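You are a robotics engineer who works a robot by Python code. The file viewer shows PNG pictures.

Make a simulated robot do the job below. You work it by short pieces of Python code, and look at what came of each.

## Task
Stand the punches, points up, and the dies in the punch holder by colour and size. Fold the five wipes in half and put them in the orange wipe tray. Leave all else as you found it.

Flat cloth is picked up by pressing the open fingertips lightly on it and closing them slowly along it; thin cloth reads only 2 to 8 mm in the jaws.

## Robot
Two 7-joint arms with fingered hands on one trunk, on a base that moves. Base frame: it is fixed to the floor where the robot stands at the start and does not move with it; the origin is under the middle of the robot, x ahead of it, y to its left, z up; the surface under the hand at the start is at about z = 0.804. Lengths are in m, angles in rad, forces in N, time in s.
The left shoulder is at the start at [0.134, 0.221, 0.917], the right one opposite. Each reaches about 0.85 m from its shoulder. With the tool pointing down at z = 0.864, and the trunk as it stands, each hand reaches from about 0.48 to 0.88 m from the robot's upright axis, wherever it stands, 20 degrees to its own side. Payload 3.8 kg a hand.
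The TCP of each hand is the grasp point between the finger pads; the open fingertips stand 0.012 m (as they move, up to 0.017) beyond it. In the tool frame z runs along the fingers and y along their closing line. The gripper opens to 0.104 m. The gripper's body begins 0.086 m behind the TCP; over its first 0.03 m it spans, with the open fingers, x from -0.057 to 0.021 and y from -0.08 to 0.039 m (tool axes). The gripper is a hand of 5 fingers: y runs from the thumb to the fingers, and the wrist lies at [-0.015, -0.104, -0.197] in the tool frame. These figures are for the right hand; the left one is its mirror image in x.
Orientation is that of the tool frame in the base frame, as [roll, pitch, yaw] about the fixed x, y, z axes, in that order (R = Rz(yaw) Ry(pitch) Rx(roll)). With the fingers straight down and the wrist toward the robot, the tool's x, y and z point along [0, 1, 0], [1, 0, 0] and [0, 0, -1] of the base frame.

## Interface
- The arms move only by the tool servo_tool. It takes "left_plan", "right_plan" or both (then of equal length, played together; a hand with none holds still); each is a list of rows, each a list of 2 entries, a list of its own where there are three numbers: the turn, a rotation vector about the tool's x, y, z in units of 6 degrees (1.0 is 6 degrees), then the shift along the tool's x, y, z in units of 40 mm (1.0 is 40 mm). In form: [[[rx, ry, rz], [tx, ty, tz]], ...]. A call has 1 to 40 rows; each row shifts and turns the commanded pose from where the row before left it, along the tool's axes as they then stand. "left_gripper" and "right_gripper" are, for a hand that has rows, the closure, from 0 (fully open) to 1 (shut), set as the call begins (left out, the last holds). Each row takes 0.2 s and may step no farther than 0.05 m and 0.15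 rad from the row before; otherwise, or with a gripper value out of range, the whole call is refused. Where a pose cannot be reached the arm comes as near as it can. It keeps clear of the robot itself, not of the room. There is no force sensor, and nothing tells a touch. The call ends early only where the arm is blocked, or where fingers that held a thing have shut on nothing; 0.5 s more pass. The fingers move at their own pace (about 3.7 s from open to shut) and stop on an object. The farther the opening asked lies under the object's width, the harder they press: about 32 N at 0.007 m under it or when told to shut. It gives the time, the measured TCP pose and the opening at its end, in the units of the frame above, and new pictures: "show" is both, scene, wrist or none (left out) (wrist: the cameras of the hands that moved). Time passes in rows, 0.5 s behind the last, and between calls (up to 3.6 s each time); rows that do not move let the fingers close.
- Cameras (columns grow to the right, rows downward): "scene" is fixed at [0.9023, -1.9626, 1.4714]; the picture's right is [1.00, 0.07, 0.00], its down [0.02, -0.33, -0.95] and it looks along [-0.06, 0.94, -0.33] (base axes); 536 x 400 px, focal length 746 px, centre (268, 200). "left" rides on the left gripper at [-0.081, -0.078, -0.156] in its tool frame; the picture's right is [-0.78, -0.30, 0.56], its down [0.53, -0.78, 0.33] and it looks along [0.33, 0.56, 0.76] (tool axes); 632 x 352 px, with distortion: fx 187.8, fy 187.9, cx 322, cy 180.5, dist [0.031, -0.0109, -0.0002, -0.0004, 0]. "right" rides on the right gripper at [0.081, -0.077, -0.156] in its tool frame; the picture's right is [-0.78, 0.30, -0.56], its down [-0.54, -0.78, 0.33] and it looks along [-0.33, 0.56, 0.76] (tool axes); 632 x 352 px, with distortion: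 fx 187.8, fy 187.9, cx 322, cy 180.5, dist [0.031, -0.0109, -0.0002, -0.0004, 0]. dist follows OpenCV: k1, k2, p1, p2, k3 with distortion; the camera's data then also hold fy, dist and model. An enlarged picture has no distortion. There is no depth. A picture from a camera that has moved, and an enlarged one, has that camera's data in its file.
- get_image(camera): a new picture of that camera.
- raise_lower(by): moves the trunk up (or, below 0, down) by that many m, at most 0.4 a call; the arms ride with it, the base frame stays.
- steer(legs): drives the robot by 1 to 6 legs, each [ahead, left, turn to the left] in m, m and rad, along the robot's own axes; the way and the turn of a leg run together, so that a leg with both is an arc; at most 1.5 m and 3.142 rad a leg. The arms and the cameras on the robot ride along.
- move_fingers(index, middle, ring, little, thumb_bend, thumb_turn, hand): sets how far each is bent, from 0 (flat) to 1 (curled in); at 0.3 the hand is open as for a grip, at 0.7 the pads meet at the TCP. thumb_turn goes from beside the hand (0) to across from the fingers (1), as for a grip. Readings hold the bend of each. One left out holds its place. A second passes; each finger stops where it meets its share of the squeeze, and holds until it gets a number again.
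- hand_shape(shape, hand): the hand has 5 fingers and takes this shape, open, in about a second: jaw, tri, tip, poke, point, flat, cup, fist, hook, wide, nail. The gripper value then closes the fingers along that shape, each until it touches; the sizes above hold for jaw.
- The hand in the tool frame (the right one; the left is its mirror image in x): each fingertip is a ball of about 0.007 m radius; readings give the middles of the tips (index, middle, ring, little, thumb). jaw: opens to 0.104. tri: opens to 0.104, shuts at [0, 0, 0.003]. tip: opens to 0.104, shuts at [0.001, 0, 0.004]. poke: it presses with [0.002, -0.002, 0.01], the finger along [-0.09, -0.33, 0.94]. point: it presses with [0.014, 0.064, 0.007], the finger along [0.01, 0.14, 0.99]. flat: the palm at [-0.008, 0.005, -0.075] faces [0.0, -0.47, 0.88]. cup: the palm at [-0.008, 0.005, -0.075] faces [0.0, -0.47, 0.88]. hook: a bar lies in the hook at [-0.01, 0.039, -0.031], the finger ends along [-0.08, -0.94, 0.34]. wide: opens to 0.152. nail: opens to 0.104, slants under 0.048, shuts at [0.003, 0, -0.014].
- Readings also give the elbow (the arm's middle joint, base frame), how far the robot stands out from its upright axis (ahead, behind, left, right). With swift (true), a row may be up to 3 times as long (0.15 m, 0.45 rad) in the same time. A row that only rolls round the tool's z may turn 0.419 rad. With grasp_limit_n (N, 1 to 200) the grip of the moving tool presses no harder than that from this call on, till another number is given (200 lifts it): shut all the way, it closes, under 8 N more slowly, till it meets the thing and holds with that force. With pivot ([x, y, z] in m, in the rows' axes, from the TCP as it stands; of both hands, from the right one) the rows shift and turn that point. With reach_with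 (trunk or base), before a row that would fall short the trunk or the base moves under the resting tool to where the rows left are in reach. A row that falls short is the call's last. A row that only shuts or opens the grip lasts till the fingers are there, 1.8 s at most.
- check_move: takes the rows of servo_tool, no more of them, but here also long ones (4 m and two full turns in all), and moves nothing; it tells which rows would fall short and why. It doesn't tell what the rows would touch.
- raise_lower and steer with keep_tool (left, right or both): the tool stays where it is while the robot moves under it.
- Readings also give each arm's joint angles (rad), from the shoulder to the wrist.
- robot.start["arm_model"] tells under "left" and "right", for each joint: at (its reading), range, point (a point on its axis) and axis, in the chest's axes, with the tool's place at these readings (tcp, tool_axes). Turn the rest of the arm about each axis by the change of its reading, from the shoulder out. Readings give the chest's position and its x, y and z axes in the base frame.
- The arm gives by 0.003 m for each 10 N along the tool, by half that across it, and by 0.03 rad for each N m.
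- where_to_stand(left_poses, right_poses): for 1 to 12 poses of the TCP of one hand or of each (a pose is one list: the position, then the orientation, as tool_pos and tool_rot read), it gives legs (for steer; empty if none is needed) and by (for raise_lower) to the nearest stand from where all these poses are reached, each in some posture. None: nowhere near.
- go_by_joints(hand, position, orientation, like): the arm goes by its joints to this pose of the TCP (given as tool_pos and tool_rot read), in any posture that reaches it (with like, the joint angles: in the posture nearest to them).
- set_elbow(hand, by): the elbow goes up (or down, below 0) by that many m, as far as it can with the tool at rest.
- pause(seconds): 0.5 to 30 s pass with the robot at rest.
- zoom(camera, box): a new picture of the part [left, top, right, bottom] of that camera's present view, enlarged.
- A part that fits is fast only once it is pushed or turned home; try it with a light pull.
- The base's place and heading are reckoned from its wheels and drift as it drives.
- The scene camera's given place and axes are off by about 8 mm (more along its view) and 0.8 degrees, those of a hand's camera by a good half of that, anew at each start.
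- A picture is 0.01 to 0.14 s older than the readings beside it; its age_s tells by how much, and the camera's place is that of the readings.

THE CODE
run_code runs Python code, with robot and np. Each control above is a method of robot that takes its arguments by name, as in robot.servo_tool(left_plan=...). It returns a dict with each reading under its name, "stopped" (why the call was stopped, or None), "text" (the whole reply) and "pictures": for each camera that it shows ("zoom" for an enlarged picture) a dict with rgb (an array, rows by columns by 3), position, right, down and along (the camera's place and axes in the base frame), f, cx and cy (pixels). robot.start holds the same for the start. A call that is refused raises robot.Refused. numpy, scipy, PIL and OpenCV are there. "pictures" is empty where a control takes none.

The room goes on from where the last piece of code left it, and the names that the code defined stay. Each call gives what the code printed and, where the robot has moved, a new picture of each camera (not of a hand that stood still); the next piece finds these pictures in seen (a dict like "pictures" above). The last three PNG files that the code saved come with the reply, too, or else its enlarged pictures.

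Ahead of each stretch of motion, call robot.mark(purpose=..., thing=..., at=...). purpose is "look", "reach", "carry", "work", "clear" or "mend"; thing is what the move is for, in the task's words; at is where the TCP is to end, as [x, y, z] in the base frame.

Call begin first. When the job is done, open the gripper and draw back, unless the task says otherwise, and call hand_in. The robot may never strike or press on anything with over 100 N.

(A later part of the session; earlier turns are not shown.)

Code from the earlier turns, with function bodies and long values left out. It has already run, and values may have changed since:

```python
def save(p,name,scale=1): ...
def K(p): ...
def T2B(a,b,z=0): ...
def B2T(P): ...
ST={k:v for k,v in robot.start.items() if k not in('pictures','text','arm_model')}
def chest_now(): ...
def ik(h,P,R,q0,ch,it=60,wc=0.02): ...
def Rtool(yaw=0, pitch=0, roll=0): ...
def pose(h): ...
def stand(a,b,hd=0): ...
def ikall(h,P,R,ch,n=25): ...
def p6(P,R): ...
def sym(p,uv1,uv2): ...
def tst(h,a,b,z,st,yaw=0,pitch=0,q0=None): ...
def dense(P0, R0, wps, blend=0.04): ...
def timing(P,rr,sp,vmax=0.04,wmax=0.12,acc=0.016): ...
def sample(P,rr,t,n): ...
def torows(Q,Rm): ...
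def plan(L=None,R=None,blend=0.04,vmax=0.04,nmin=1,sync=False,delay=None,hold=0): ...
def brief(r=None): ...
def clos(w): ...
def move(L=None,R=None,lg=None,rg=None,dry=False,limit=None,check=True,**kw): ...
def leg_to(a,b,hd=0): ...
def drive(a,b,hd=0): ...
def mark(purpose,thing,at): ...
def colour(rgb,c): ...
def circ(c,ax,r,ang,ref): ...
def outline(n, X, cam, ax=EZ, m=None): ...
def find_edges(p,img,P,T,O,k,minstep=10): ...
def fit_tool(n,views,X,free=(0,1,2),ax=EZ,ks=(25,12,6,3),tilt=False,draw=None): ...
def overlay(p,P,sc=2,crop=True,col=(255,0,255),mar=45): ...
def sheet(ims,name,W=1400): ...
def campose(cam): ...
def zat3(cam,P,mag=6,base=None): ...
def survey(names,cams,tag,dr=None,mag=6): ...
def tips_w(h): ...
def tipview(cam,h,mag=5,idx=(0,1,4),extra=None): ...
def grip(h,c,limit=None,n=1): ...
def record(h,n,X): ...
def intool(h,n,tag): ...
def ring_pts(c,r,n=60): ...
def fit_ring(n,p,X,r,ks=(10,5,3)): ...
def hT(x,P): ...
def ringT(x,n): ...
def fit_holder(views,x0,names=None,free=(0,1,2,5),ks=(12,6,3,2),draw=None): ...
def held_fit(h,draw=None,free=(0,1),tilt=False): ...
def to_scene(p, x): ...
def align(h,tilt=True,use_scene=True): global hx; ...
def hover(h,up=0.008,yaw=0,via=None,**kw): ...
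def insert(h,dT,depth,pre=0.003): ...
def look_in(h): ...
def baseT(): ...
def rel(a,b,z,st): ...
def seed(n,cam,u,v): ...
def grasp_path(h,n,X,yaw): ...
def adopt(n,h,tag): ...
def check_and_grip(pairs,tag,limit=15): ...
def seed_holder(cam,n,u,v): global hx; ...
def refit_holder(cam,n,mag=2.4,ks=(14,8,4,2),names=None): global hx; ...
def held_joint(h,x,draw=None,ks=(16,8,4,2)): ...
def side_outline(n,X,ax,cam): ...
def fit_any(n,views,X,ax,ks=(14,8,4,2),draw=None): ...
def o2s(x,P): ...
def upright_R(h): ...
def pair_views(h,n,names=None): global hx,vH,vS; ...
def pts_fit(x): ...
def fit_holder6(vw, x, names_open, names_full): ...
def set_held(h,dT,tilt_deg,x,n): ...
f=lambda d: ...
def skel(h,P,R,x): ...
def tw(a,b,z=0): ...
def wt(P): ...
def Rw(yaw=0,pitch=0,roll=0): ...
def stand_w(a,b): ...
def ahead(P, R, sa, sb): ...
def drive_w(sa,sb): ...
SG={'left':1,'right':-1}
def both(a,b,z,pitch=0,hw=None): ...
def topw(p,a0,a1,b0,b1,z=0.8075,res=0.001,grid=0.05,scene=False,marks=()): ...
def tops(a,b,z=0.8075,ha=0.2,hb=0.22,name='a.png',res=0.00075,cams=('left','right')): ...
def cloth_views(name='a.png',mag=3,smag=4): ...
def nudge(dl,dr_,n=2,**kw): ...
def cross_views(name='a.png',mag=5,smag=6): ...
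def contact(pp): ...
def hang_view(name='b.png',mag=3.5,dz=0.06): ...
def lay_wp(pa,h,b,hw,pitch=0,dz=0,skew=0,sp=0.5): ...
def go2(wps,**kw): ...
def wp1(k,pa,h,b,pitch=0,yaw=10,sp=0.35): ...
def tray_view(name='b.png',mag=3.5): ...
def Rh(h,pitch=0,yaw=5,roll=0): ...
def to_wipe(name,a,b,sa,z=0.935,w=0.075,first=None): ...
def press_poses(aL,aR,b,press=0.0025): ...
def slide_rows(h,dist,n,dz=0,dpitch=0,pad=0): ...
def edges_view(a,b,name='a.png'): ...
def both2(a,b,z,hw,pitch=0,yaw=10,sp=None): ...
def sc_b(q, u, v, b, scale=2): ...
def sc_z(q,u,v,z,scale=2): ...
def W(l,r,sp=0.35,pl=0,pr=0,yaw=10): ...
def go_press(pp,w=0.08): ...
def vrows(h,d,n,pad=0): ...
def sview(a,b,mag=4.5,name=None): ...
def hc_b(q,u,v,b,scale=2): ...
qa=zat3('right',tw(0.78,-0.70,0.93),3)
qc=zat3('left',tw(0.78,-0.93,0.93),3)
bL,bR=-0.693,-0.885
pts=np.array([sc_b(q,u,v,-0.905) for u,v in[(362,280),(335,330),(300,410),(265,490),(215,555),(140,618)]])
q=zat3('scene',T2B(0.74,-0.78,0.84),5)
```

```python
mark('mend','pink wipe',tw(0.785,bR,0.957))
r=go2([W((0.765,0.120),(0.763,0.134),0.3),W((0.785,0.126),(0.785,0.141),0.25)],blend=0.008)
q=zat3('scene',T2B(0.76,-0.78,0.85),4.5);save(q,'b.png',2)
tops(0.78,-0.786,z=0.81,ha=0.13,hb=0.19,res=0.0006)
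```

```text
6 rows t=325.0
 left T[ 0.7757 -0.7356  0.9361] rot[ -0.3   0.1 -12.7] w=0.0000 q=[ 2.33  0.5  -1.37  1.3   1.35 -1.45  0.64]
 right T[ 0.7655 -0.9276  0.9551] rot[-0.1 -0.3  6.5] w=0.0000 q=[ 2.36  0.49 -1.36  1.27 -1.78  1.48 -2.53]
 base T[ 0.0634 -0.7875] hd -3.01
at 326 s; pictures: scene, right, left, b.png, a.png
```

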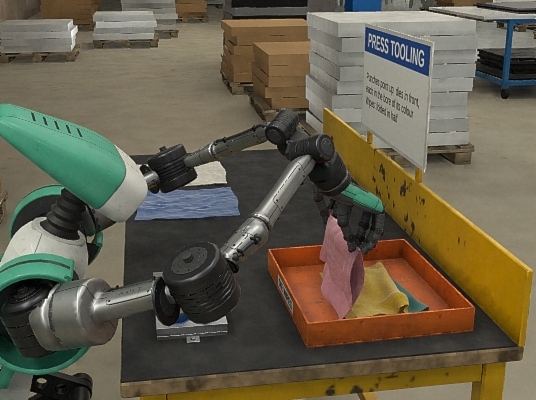

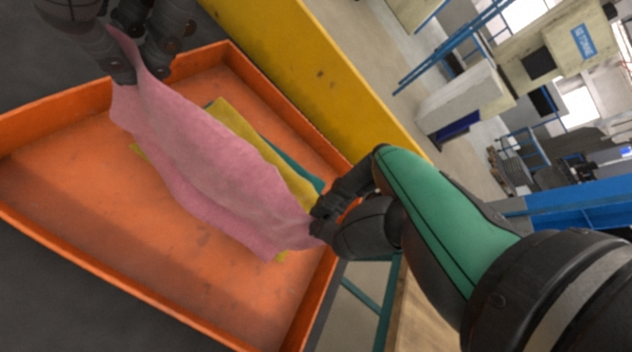

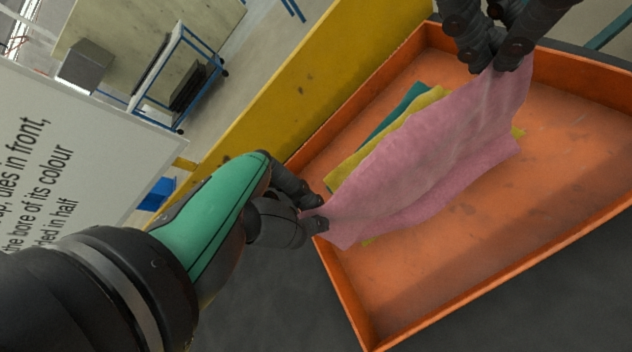

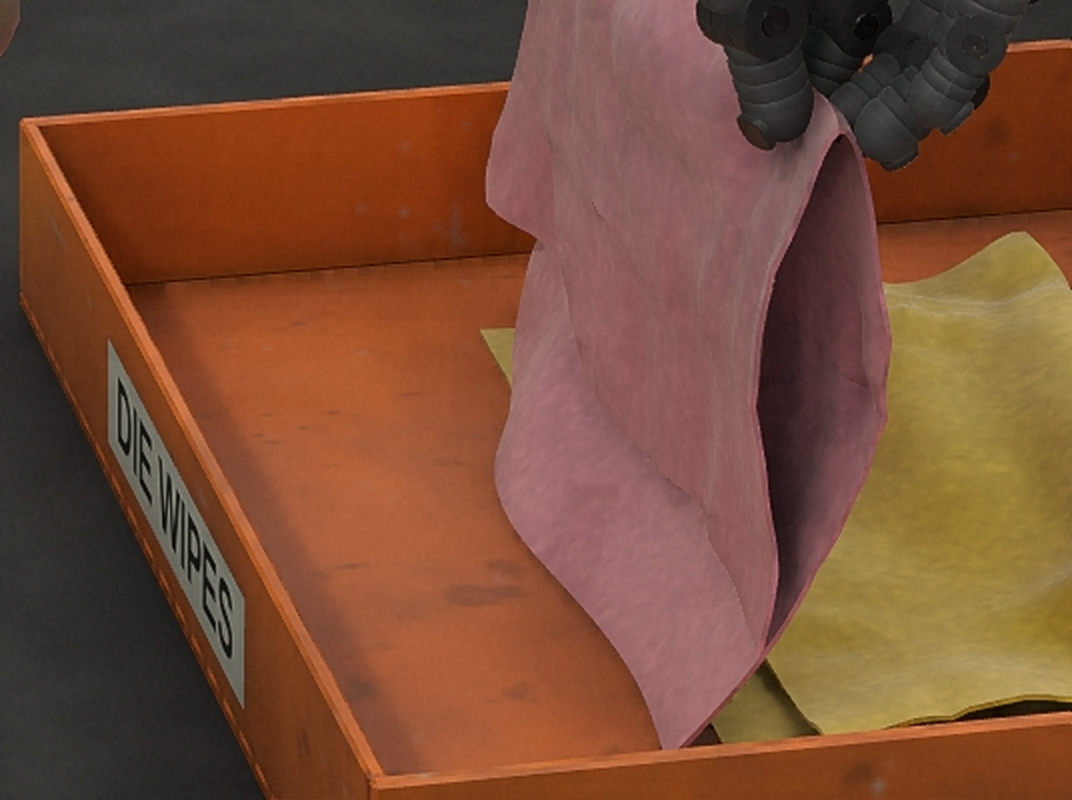

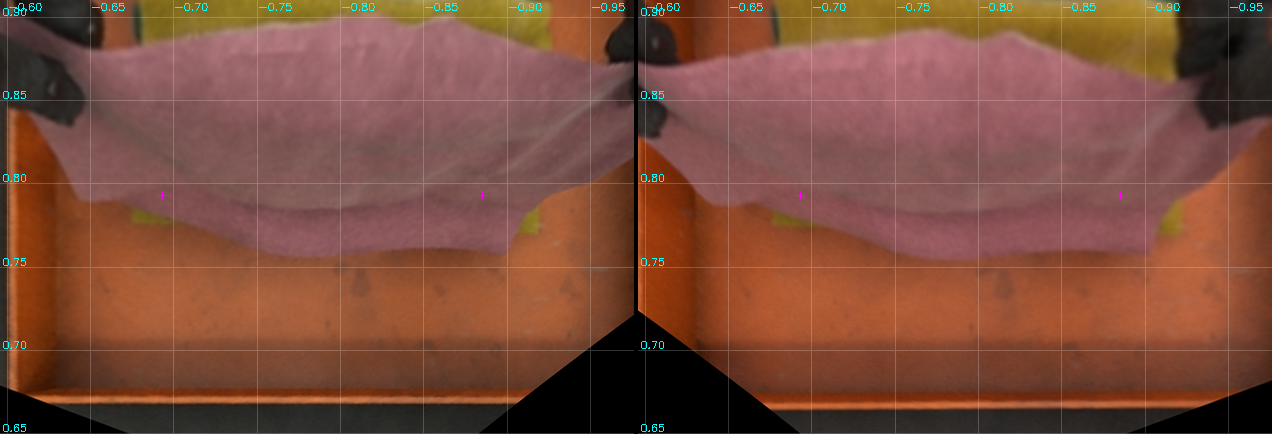

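```python
mark('carry','pink wipe',tw(0.84,bR,0.85))
r=go2([W((0.785,0.107),(0.785,0.124),0.25),W((0.770,0.094),(0.766,0.110),0.25)],blend=0.008)
q=zat3('scene',T2B(0.76,-0.78,0.85),4.5);save(q,'b.png',2)
tops(0.78,-0.786,z=0.81,ha=0.13,hb=0.19,res=0.0006)
```

```text
5 rows t=326.9
 left T[ 0.7608 -0.7341  0.9045] rot[  0.2   0.1 -13.3] w=0.0000 q=[ 2.3   0.57 -1.4   1.45  1.34 -1.42  0.71]
 right T[ 0.7463 -0.926   0.9245] rot[0.1 0.1 7. ] w=0.0000 q=[ 2.32  0.58 -1.37  1.43 -1.79  1.46 -2.46]
 base T[ 0.0634 -0.7875] hd -3.01
at 327 s; pictures: scene, right, left, b.png, a.png
```

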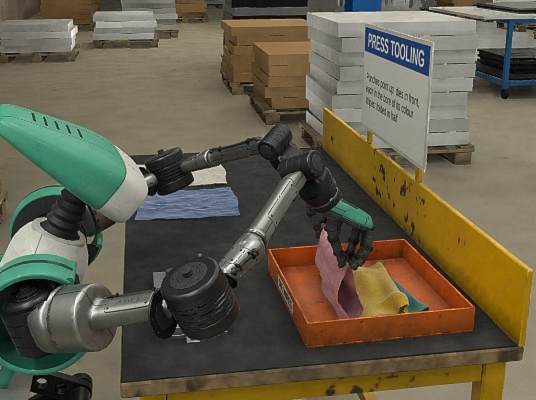

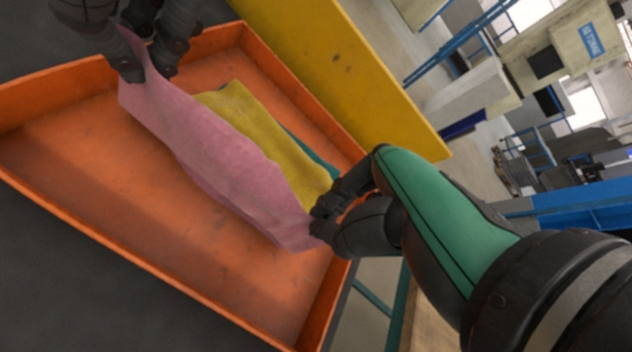

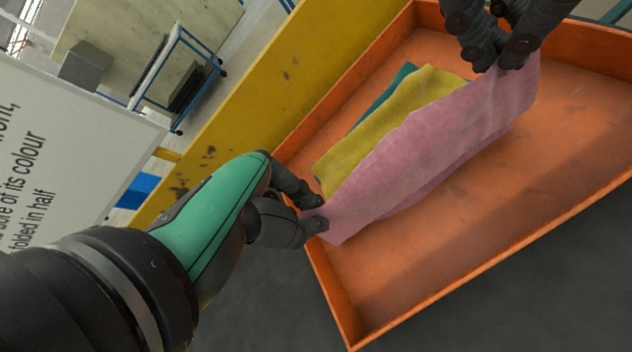

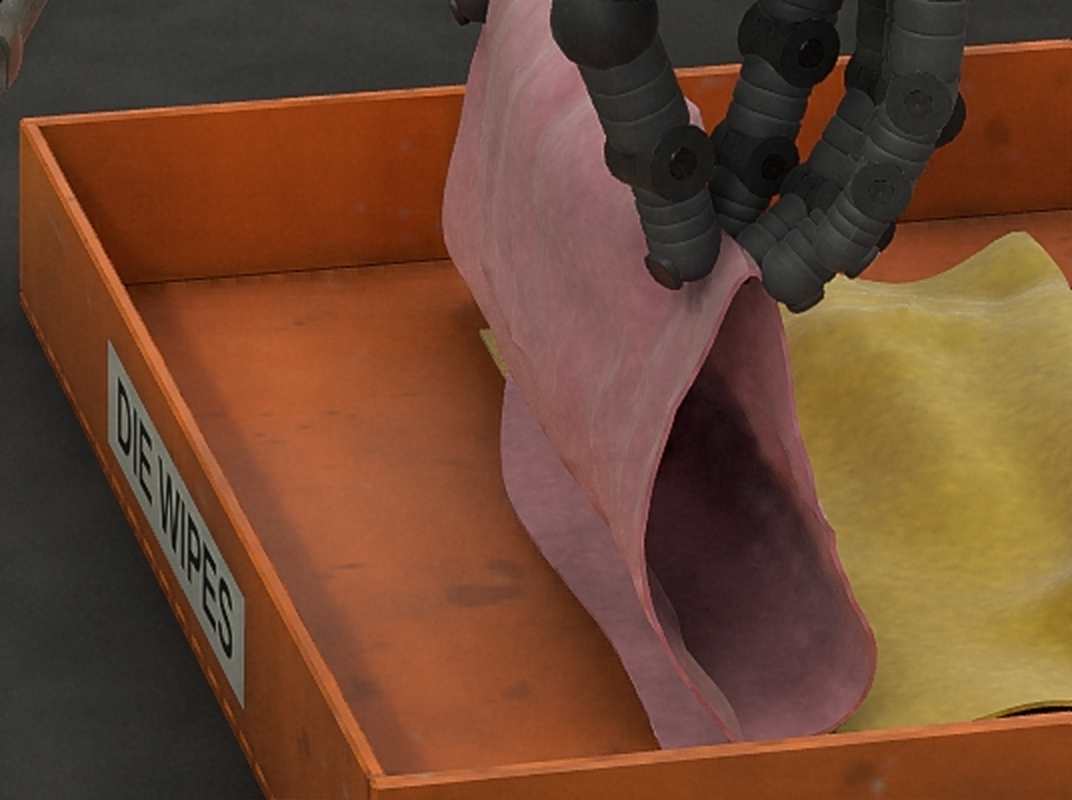

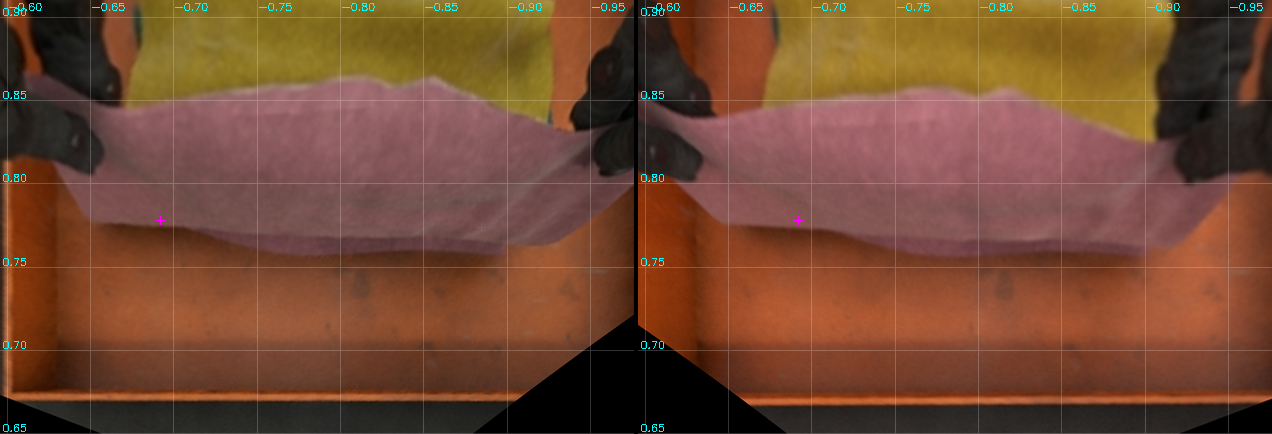

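```python
def ray_s(q,u,v,scale=2,da=0.003):
    d=np.array(q['along'])+np.array(q['right'])*(u/scale-q['cx'])/q['f']+np.array(q['down'])*(v/scale-q['cy'])/q['f']
    C=B2T(np.array(q['position']))+[da,0,0];return C,B2T(d)
def ray_t(cam,a,b,z):
    C=wt(np.array(campose(cam)['position']));return C,np.array([a,b,z])-C
def meet(*rays):
    A=np.zeros((3,3));y=np.zeros(3)
    for C,d in rays:
        d=d/np.linalg.norm(d);M=np.eye(3)-np.outer(d,d);A+=M;y+=M@C
    P=np.linalg.solve(A,y);return P.round(3),[round(float(np.linalg.norm(np.cross(P-C,d/np.linalg.norm(d)))),4) for C,d in rays]
print('L near corner',meet(ray_s(q,445,240),ray_t('left',0.778,-0.650,0.81),ray_t('right',0.777,-0.645,0.81)))
print('R near corner',meet(ray_s(q,735,742),ray_t('left',0.763,-0.925,0.81),ray_t('right',0.762,-0.918,0.81)))
print('R near bulge',meet(ray_s(q,643,570),ray_t('left',0.763,-0.925,0.81),ray_t('right',0.762,-0.918,0.81)))
sheet([zat3('right',tw(0.78,-0.68,0.84),3.5)['rgb'],zat3('left',tw(0.78,-0.89,0.84),3.5)['rgb'],zat3('left',tw(0.78,-0.68,0.84),3.5)['rgb'],zat3('right',tw(0.78,-0.89,0.84),3.5)['rgb']],'a.png',1300)
```

```text
L near corner (array([ 0.769, -0.662,  0.838]), [0.0018, 0.0009, 0.0011])
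R near corner (array([ 0.763, -0.914,  0.828]), [0.0109, 0.0052, 0.006])
R near bulge (array([ 0.751, -0.896,  0.861]), [0.0069, 0.0046, 0.004])
at 327 s; pictures: a.png
```

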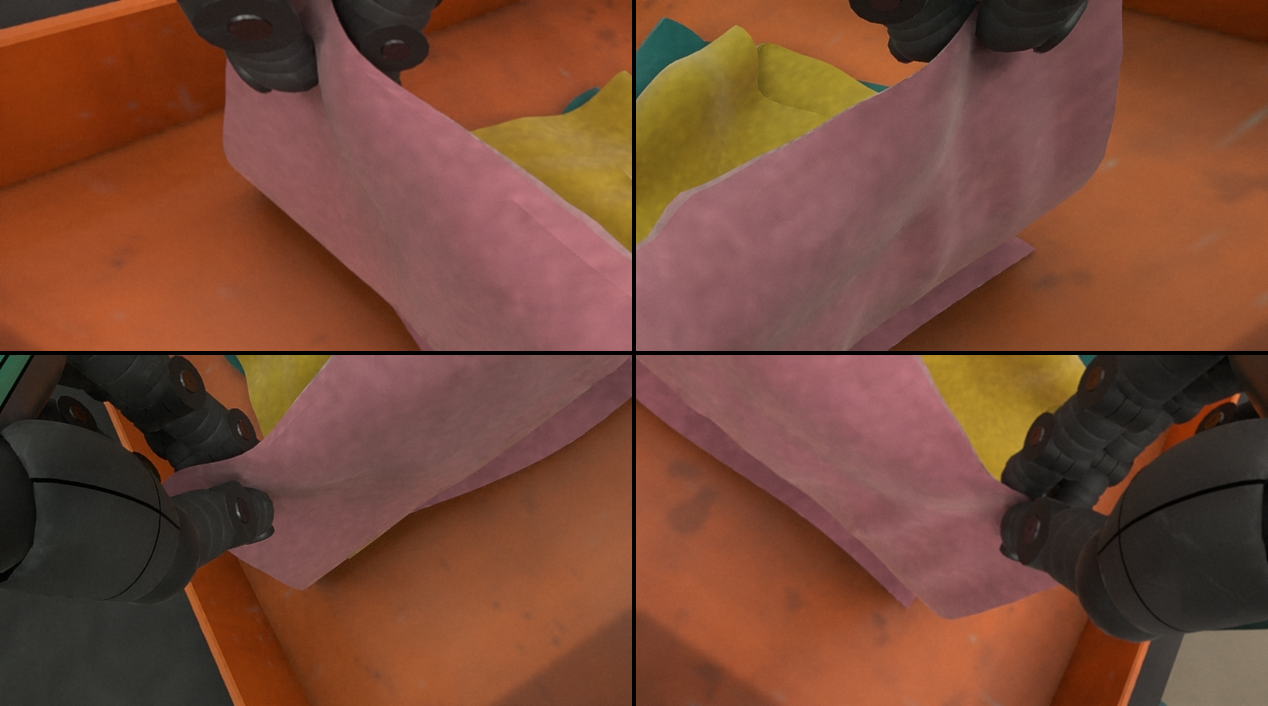

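```python
r=go2([W((0.760,0.106),(0.752,0.123),0.3),W((0.742,0.105),(0.726,0.122),0.3),W((0.746,0.093),(0.731,0.109),0.25),W((0.795,0.090),(0.780,0.106),0.3),W((0.818,0.076),(0.803,0.092),0.3)],blend=0.006)
q=zat3('scene',T2B(0.78,-0.78,0.85),4.5);save(q,'b.png',2)
tops(0.80,-0.786,z=0.81,ha=0.13,hb=0.19,res=0.0006)
```

```text
12 rows t=330.0
 left T[ 0.8087 -0.7379  0.8859] rot[  0.1  -0.4 -13.3] w=0.0000 q=[ 2.26  0.47 -1.42  1.23  1.31 -1.34  0.6 ]
 right T[ 0.7835 -0.9278  0.9067] rot[0.1 0.2 7. ] w=0.0000 q=[ 2.29  0.5  -1.4   1.27 -1.8   1.39 -2.53]
 base T[ 0.0634 -0.7875] hd -3.01
at 330 s; pictures: scene, right, left, b.png, a.png
```

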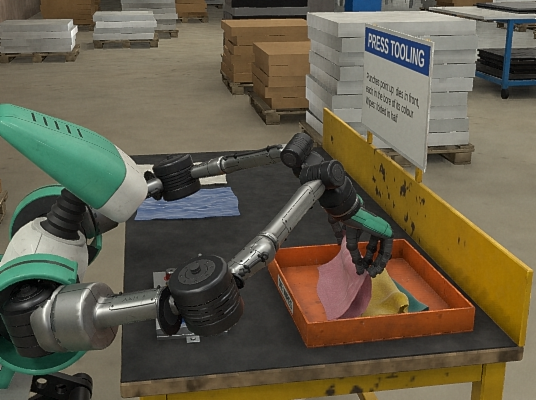

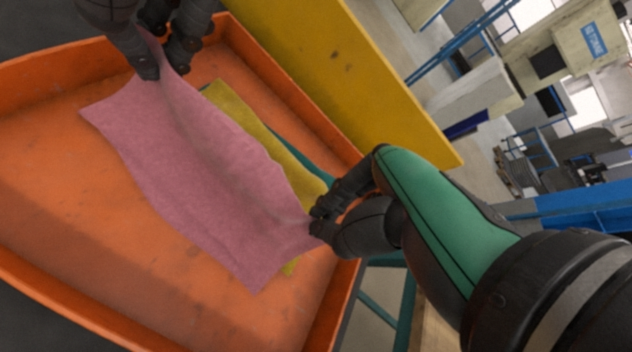

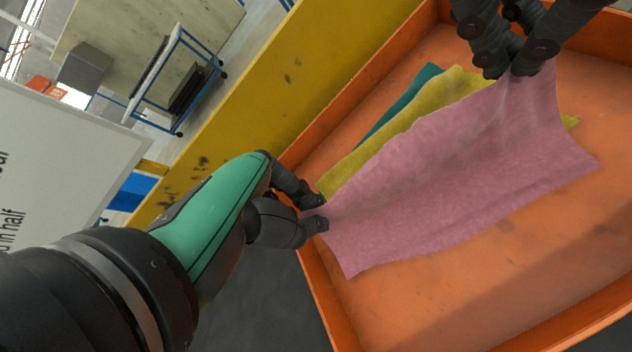

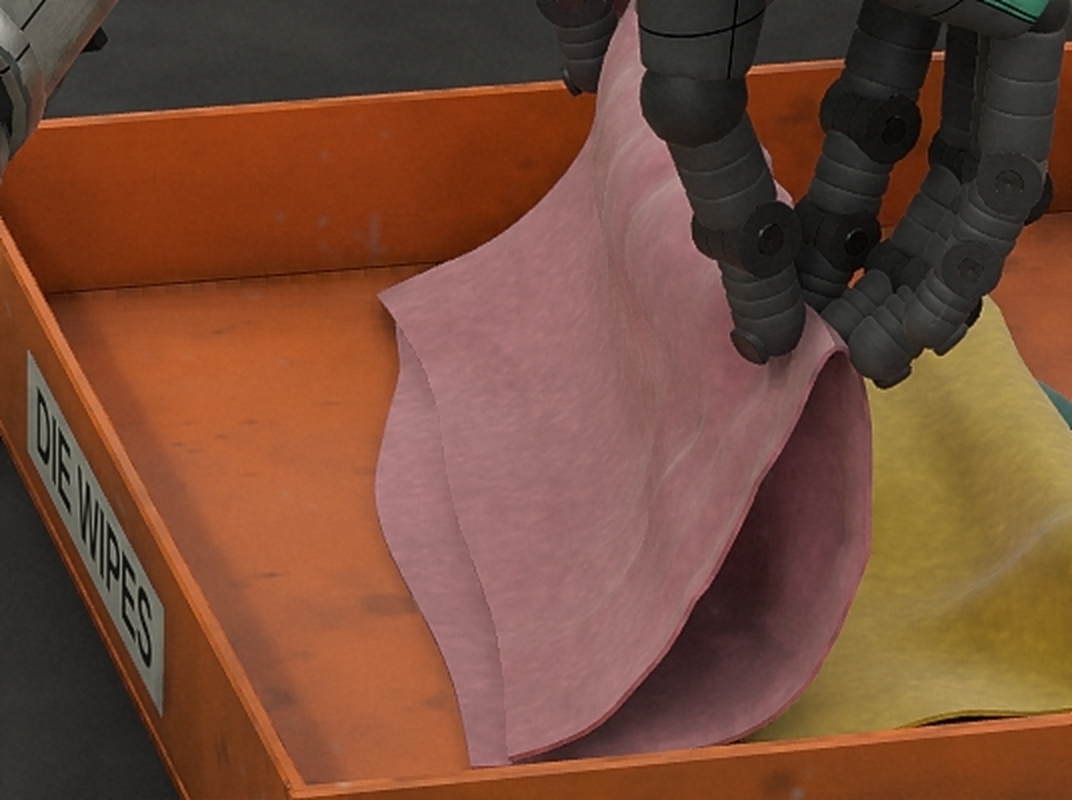

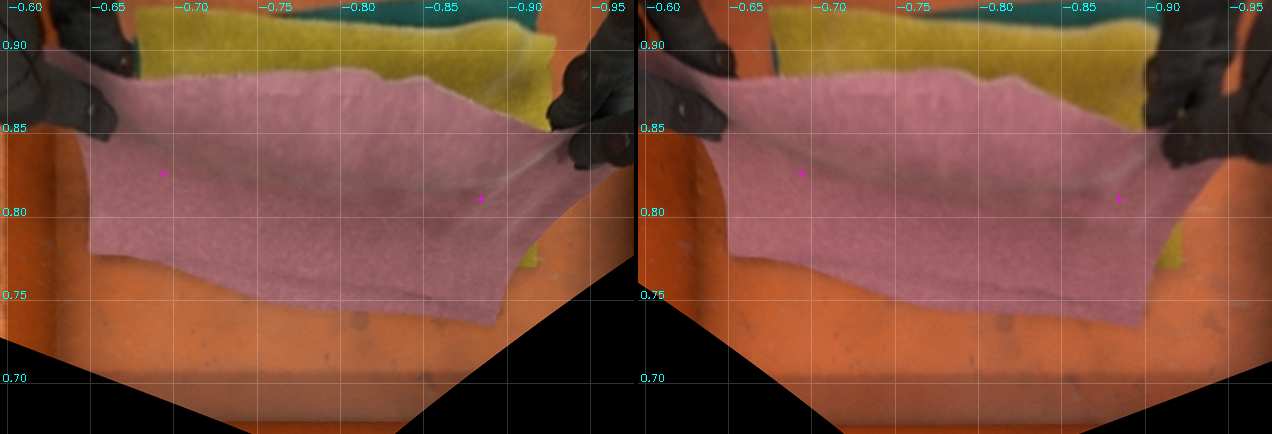

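```python
r=go2([W((0.833,0.058),(0.822,0.068),0.3),W((0.845,0.037),(0.840,0.036),0.25)],blend=0.006)
q=tray_view()
tops(0.82,-0.786,z=0.812,ha=0.13,hb=0.19,res=0.0006)
```

```text
7 rows t=331.7
 left T[ 0.836  -0.7377  0.8467] rot[ -0.3   0.2 -12.7] w=0.0000 q=[ 2.19  0.42 -1.43  1.12  1.28 -1.26  0.56]
 right T[ 0.8214 -0.9296  0.8505] rot[-0.1 -0.2  6.9] w=0.0000 q=[ 2.2   0.45 -1.44  1.16 -1.86  1.26 -2.58]
 base T[ 0.0634 -0.7875] hd -3.01
at 332 s; pictures: scene, right, left, b.png, a.png
```

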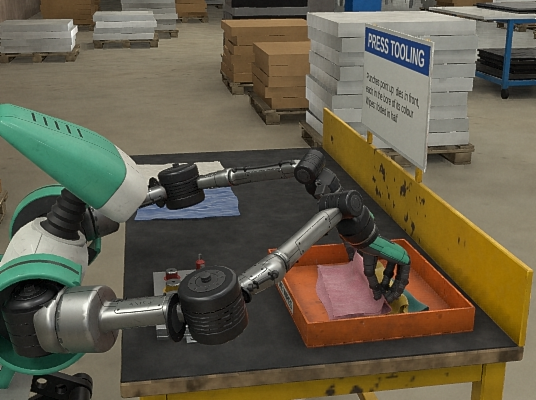

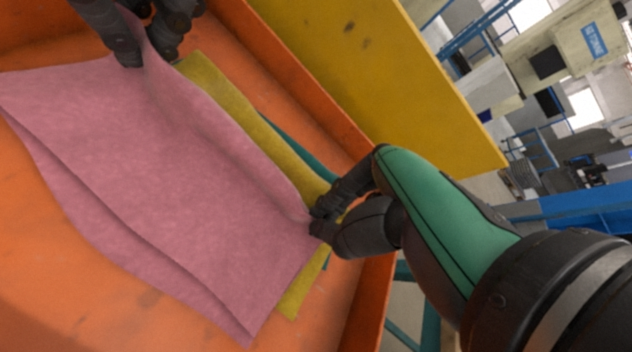

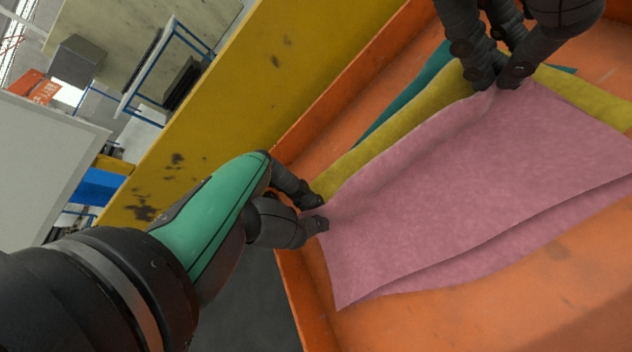

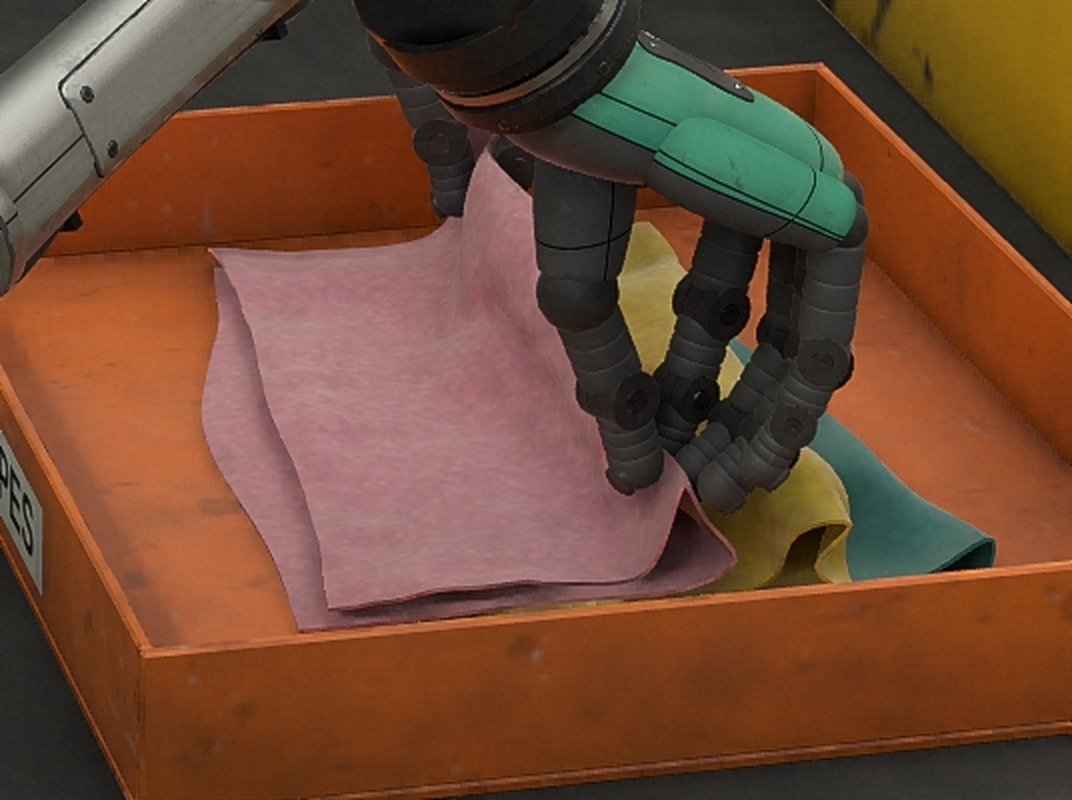

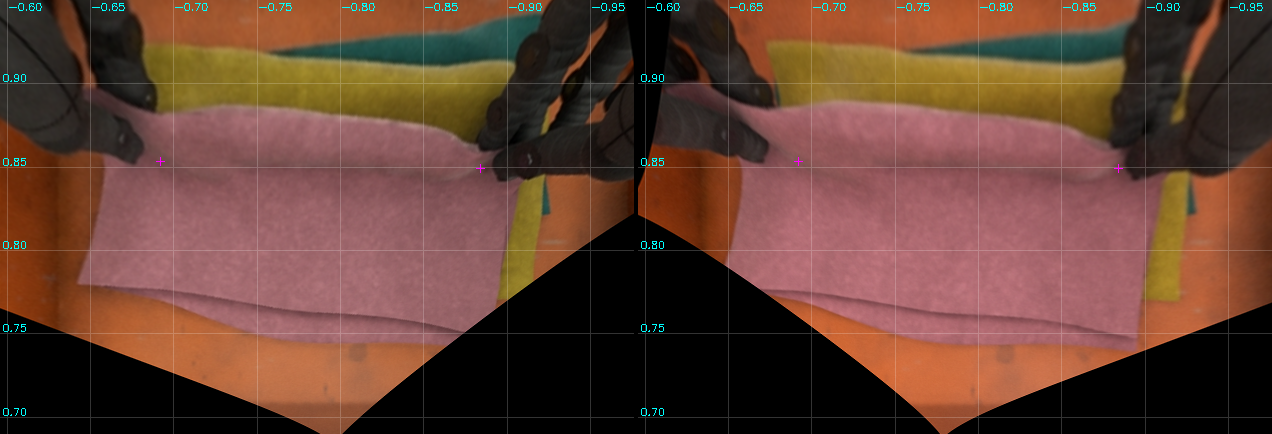

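```python
mark('clear','pink wipe',tw(0.86,bR,0.93))
r=go2([W((0.870,0.040),(0.858,0.039),0.1)],lg=clos(0.055),rg=clos(0.045),delay={'left':3,'right':3})
q=tray_view()
tops(0.84,-0.786,z=0.815,ha=0.13,hb=0.19,res=0.0006)
```

```text
10 rows t=335.1
 left T[ 0.8609 -0.7403  0.8498] rot[  0.4   0.2 -13.4] w=0.0540 q=[ 2.19  0.31 -1.42  0.91  1.3  -1.24  0.44]
 right T[ 0.8379 -0.9306  0.8537] rot[0.  0.2 6.9] w=0.0461 q=[ 2.2   0.38 -1.43  1.02 -1.84  1.25 -2.65]
 base T[ 0.0634 -0.7875] hd -3.01
at 335 s; pictures: scene, right, left, b.png, a.png
```

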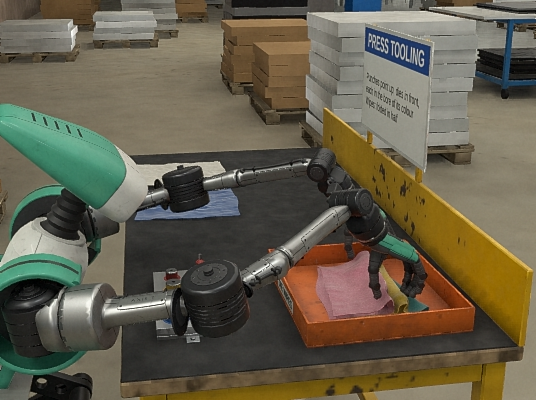

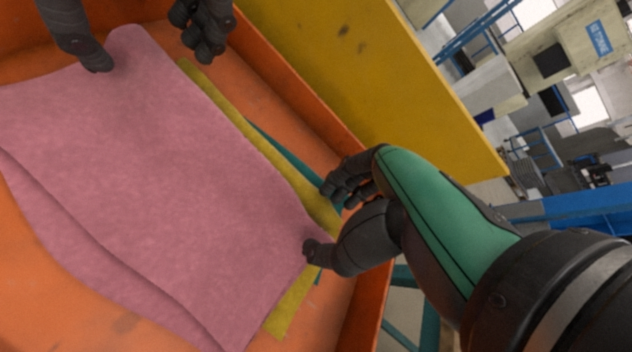

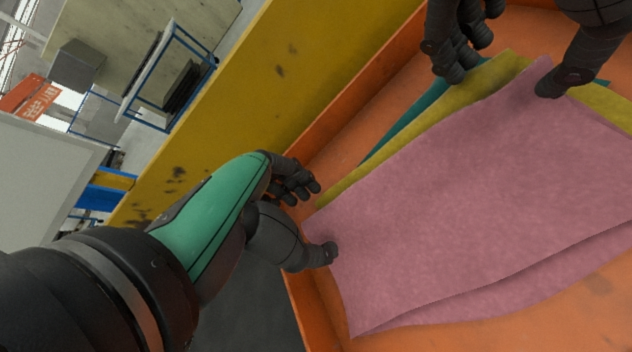

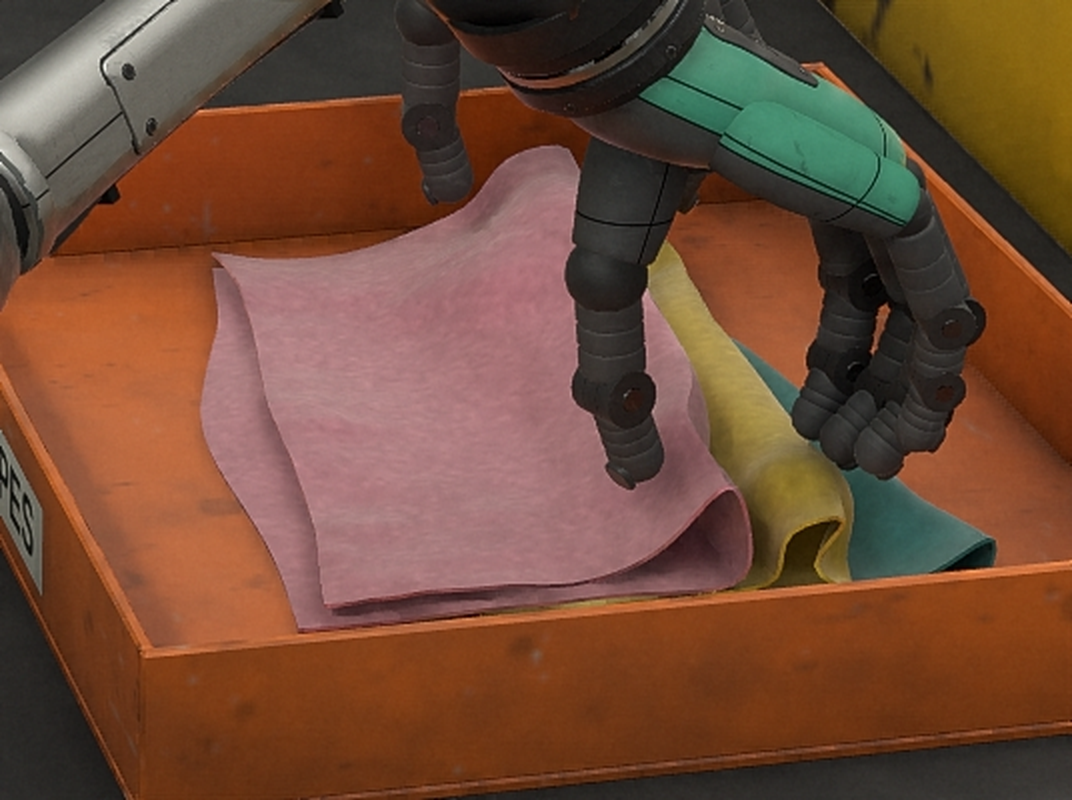

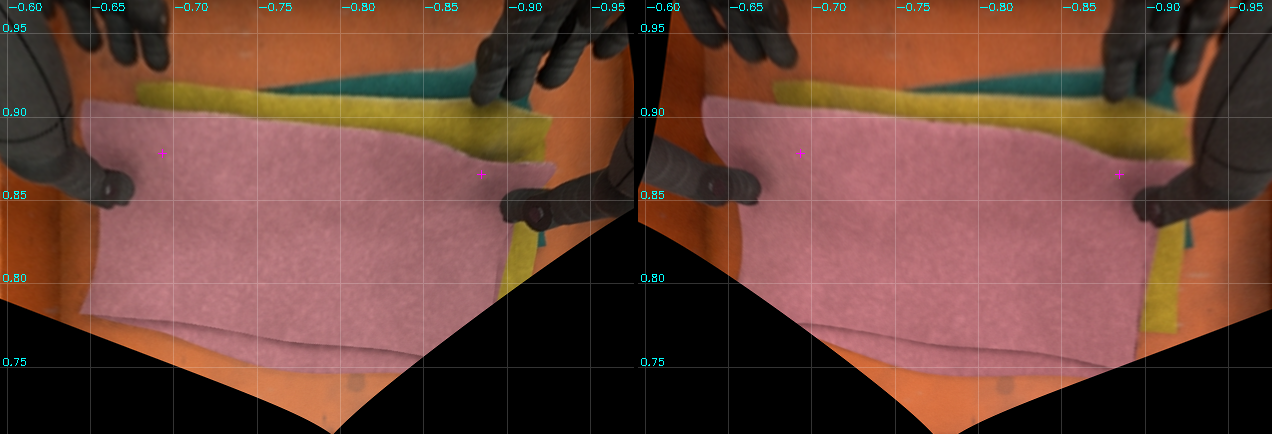

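```python
PL,RL=pose('left');PR,RR=pose('right')
hv=both(0.525,-0.13,0.94);hv={h:ahead(*hv[h],-0.015,-0.13) for h in SG}
mark('clear','pink wipe',hv['right'][0])
r=move(L=[(PL+[0,0,0.07],RL,0.5),(*hv['left'],0.9)],R=[(PR+[0,0,0.07],RR,0.5),(*hv['right'],0.9)],blend=0.035,sync=True,lg=clos(0.08),rg=clos(0.08),delay=None,dry=True)
print([wt(hv[h][0]) for h in SG])
```

```text
13 rows; every row is in reach
left fingertips at the last pose, as now bent (base frame): [[0.792, -0.554, 0.935], [0.791, -0.537, 0.935], [0.79, -0.521, 0.939], [0.79, -0.505, 0.951], [0.723, -0.555, 0.936]]
right fingertips at the last pose, as now bent (base frame): [[0.823, -0.739, 0.936], [0.827, -0.755, 0.936], [0.832, -0.77, 0.94], [0.838, -0.784, 0.952], [0.767, -0.76, 0.936]]
[array([ 0.6242, -0.6807,  0.94  ]), array([ 0.6245, -0.8847,  0.94  ])]
at 335 s; pictures: scene
```

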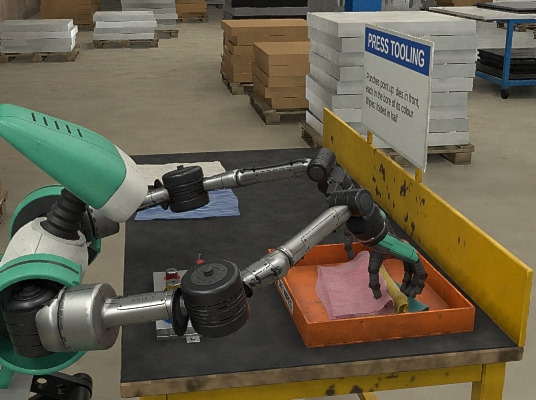

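```python
r=move(L=[(PL+[0,0,0.075],RL,0.5),(*hv['left'],0.9)],R=[(PR+[0,0,0.075],RR,0.5),(*hv['right'],0.9)],blend=0.035,sync=True,lg=clos(0.08),rg=clos(0.08))
qt=tray_view('c.png')
def drive_c(sa,sb):
    x,y,_=ST['robot x, y, heading'];B=wt(np.array([x,y,0]));return drive_w(sa,sb-0.028*(sb-B[1]))
mark('reach','blue wipe',tw(0.525,-0.232,0.817))
drive_c(-0.015,-0.13)
print([wt(pose(h)[0]) for h in SG]);tops(0.53,-0.13,z=0.8065,ha=0.19,hb=0.19,res=0.0006)
```

```text
13 rows t=338.0
 left T[ 0.6077 -0.7135  0.9389] rot[-0.2 -0.2 -8. ] w=0.0774 q=[ 2.42  0.82 -1.31  2.01  1.46 -1.66  1.09]
 right T[ 0.5972 -0.9178  0.9395] rot[-0.3 -0.3  1.6] w=0.0781 q=[ 2.42  0.8  -1.31  2.   -1.69  1.67 -2.04]
 base T[ 0.0634 -0.7875] hd -3.01
t=342.1
 left T[ 0.5512 -0.0872  0.9393] rot[-0.2 -0.2 -9.1] w=0.0774 q=[ 2.42  0.82 -1.31  2.01  1.47 -1.66  1.09]
 right T[ 0.5374 -0.2912  0.9398] rot[-0.3 -0.2  0.7] w=0.0781 q=[ 2.42  0.8  -1.31  2.   -1.68  1.67 -2.04]
 base T[ 0.    -0.151] hd -3.92
[array([ 0.5337, -0.0579,  0.9393]), array([ 0.531 , -0.2624,  0.9398])]
at 342 s; pictures: scene, right, left, c.png, a.png
```

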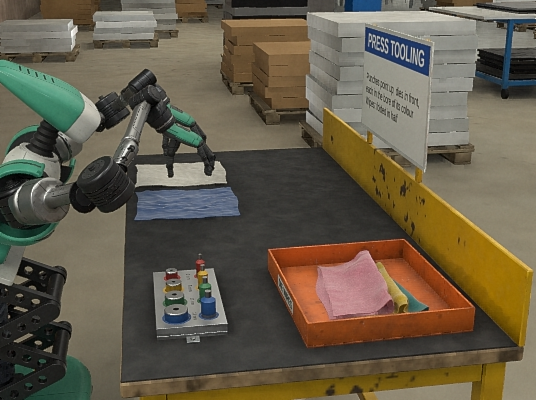

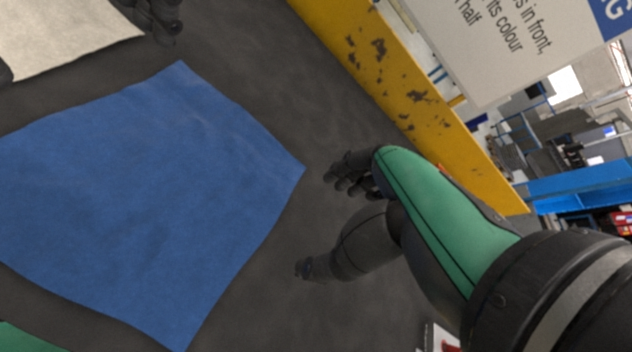

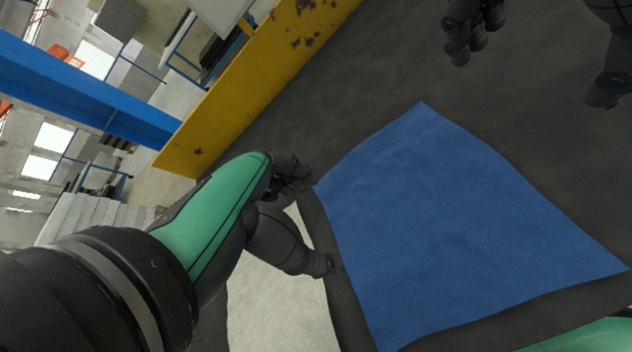

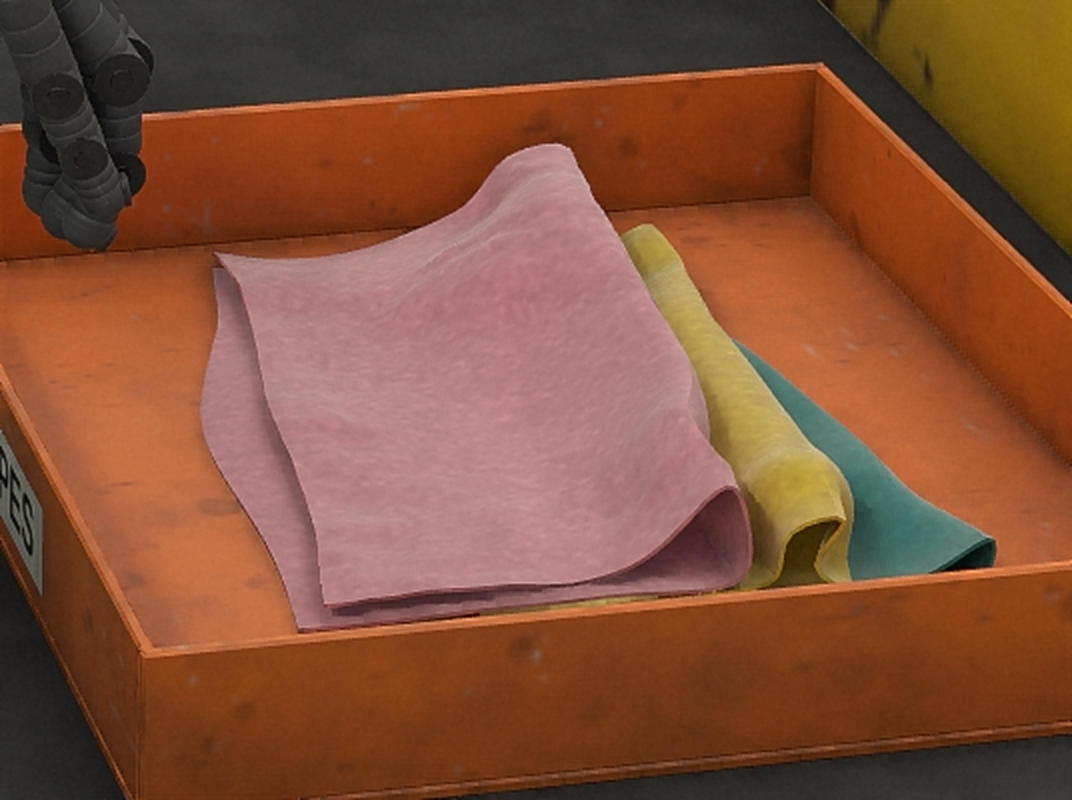

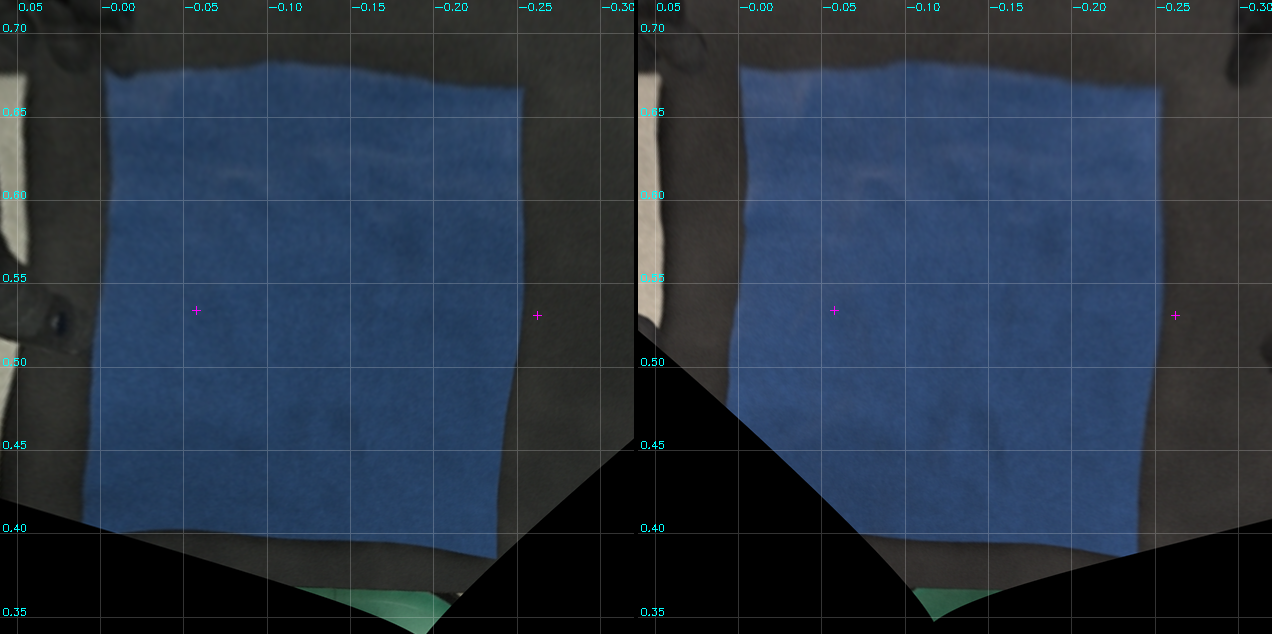

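```python
PIT={'left':1.0,'right':0.8}
pp=press_poses(0.548,0.538,-0.122,0.0018)
mark('reach','blue wipe',pp['right'][0])
r=go_press(pp,0.07);contact(pp);cross_views('b.png',3,4);edges_view(0.54,-0.125)
```

```text
10 rows t=344.4
 left T[ 0.5661 -0.0538  0.8148] rot[ 0.  -1.1 -8.2] w=0.0716 q=[ 2.2   1.02 -1.44  2.22  1.2  -1.45  1.13]
 right T[ 0.5449 -0.2566  0.8181] rot[ 0.  -0.7  1.6] w=0.0698 q=[ 2.22  0.78 -1.46  2.15 -1.95  1.52 -1.86]
 base T[ 0.    -0.151] hd -3.92
left off aim mm [-0.2 -0.8  2.2] turn (tool xyz) deg [-0.13  0.03  0.12] [0.43, 0.43, 0.43, 0.44, 0.42, 0.99] [[-5.8, 41.9, 4.3], [11.4, 41.7, 3.7], [26.9, 42.8, -0.1], [41.5, 43.1, -13.0], [0.3, -42.9, 2.9]]
right off aim mm [-0.4 -0.4  1. ] turn (tool xyz) deg [0.08 0.07 0.27] [0.43, 0.43, 0.43, 0.43, 0.43, 0.99] [[6.3, 41.0, 4.1], [-11.5, 41.5, 4.2], [-27.3, 42.4, -0.7], [-41.7, 44.0, -13.3], [-0.4, -43.1, 3.5]]
at 344 s; pictures: scene, right, left, b.png, a.png
```

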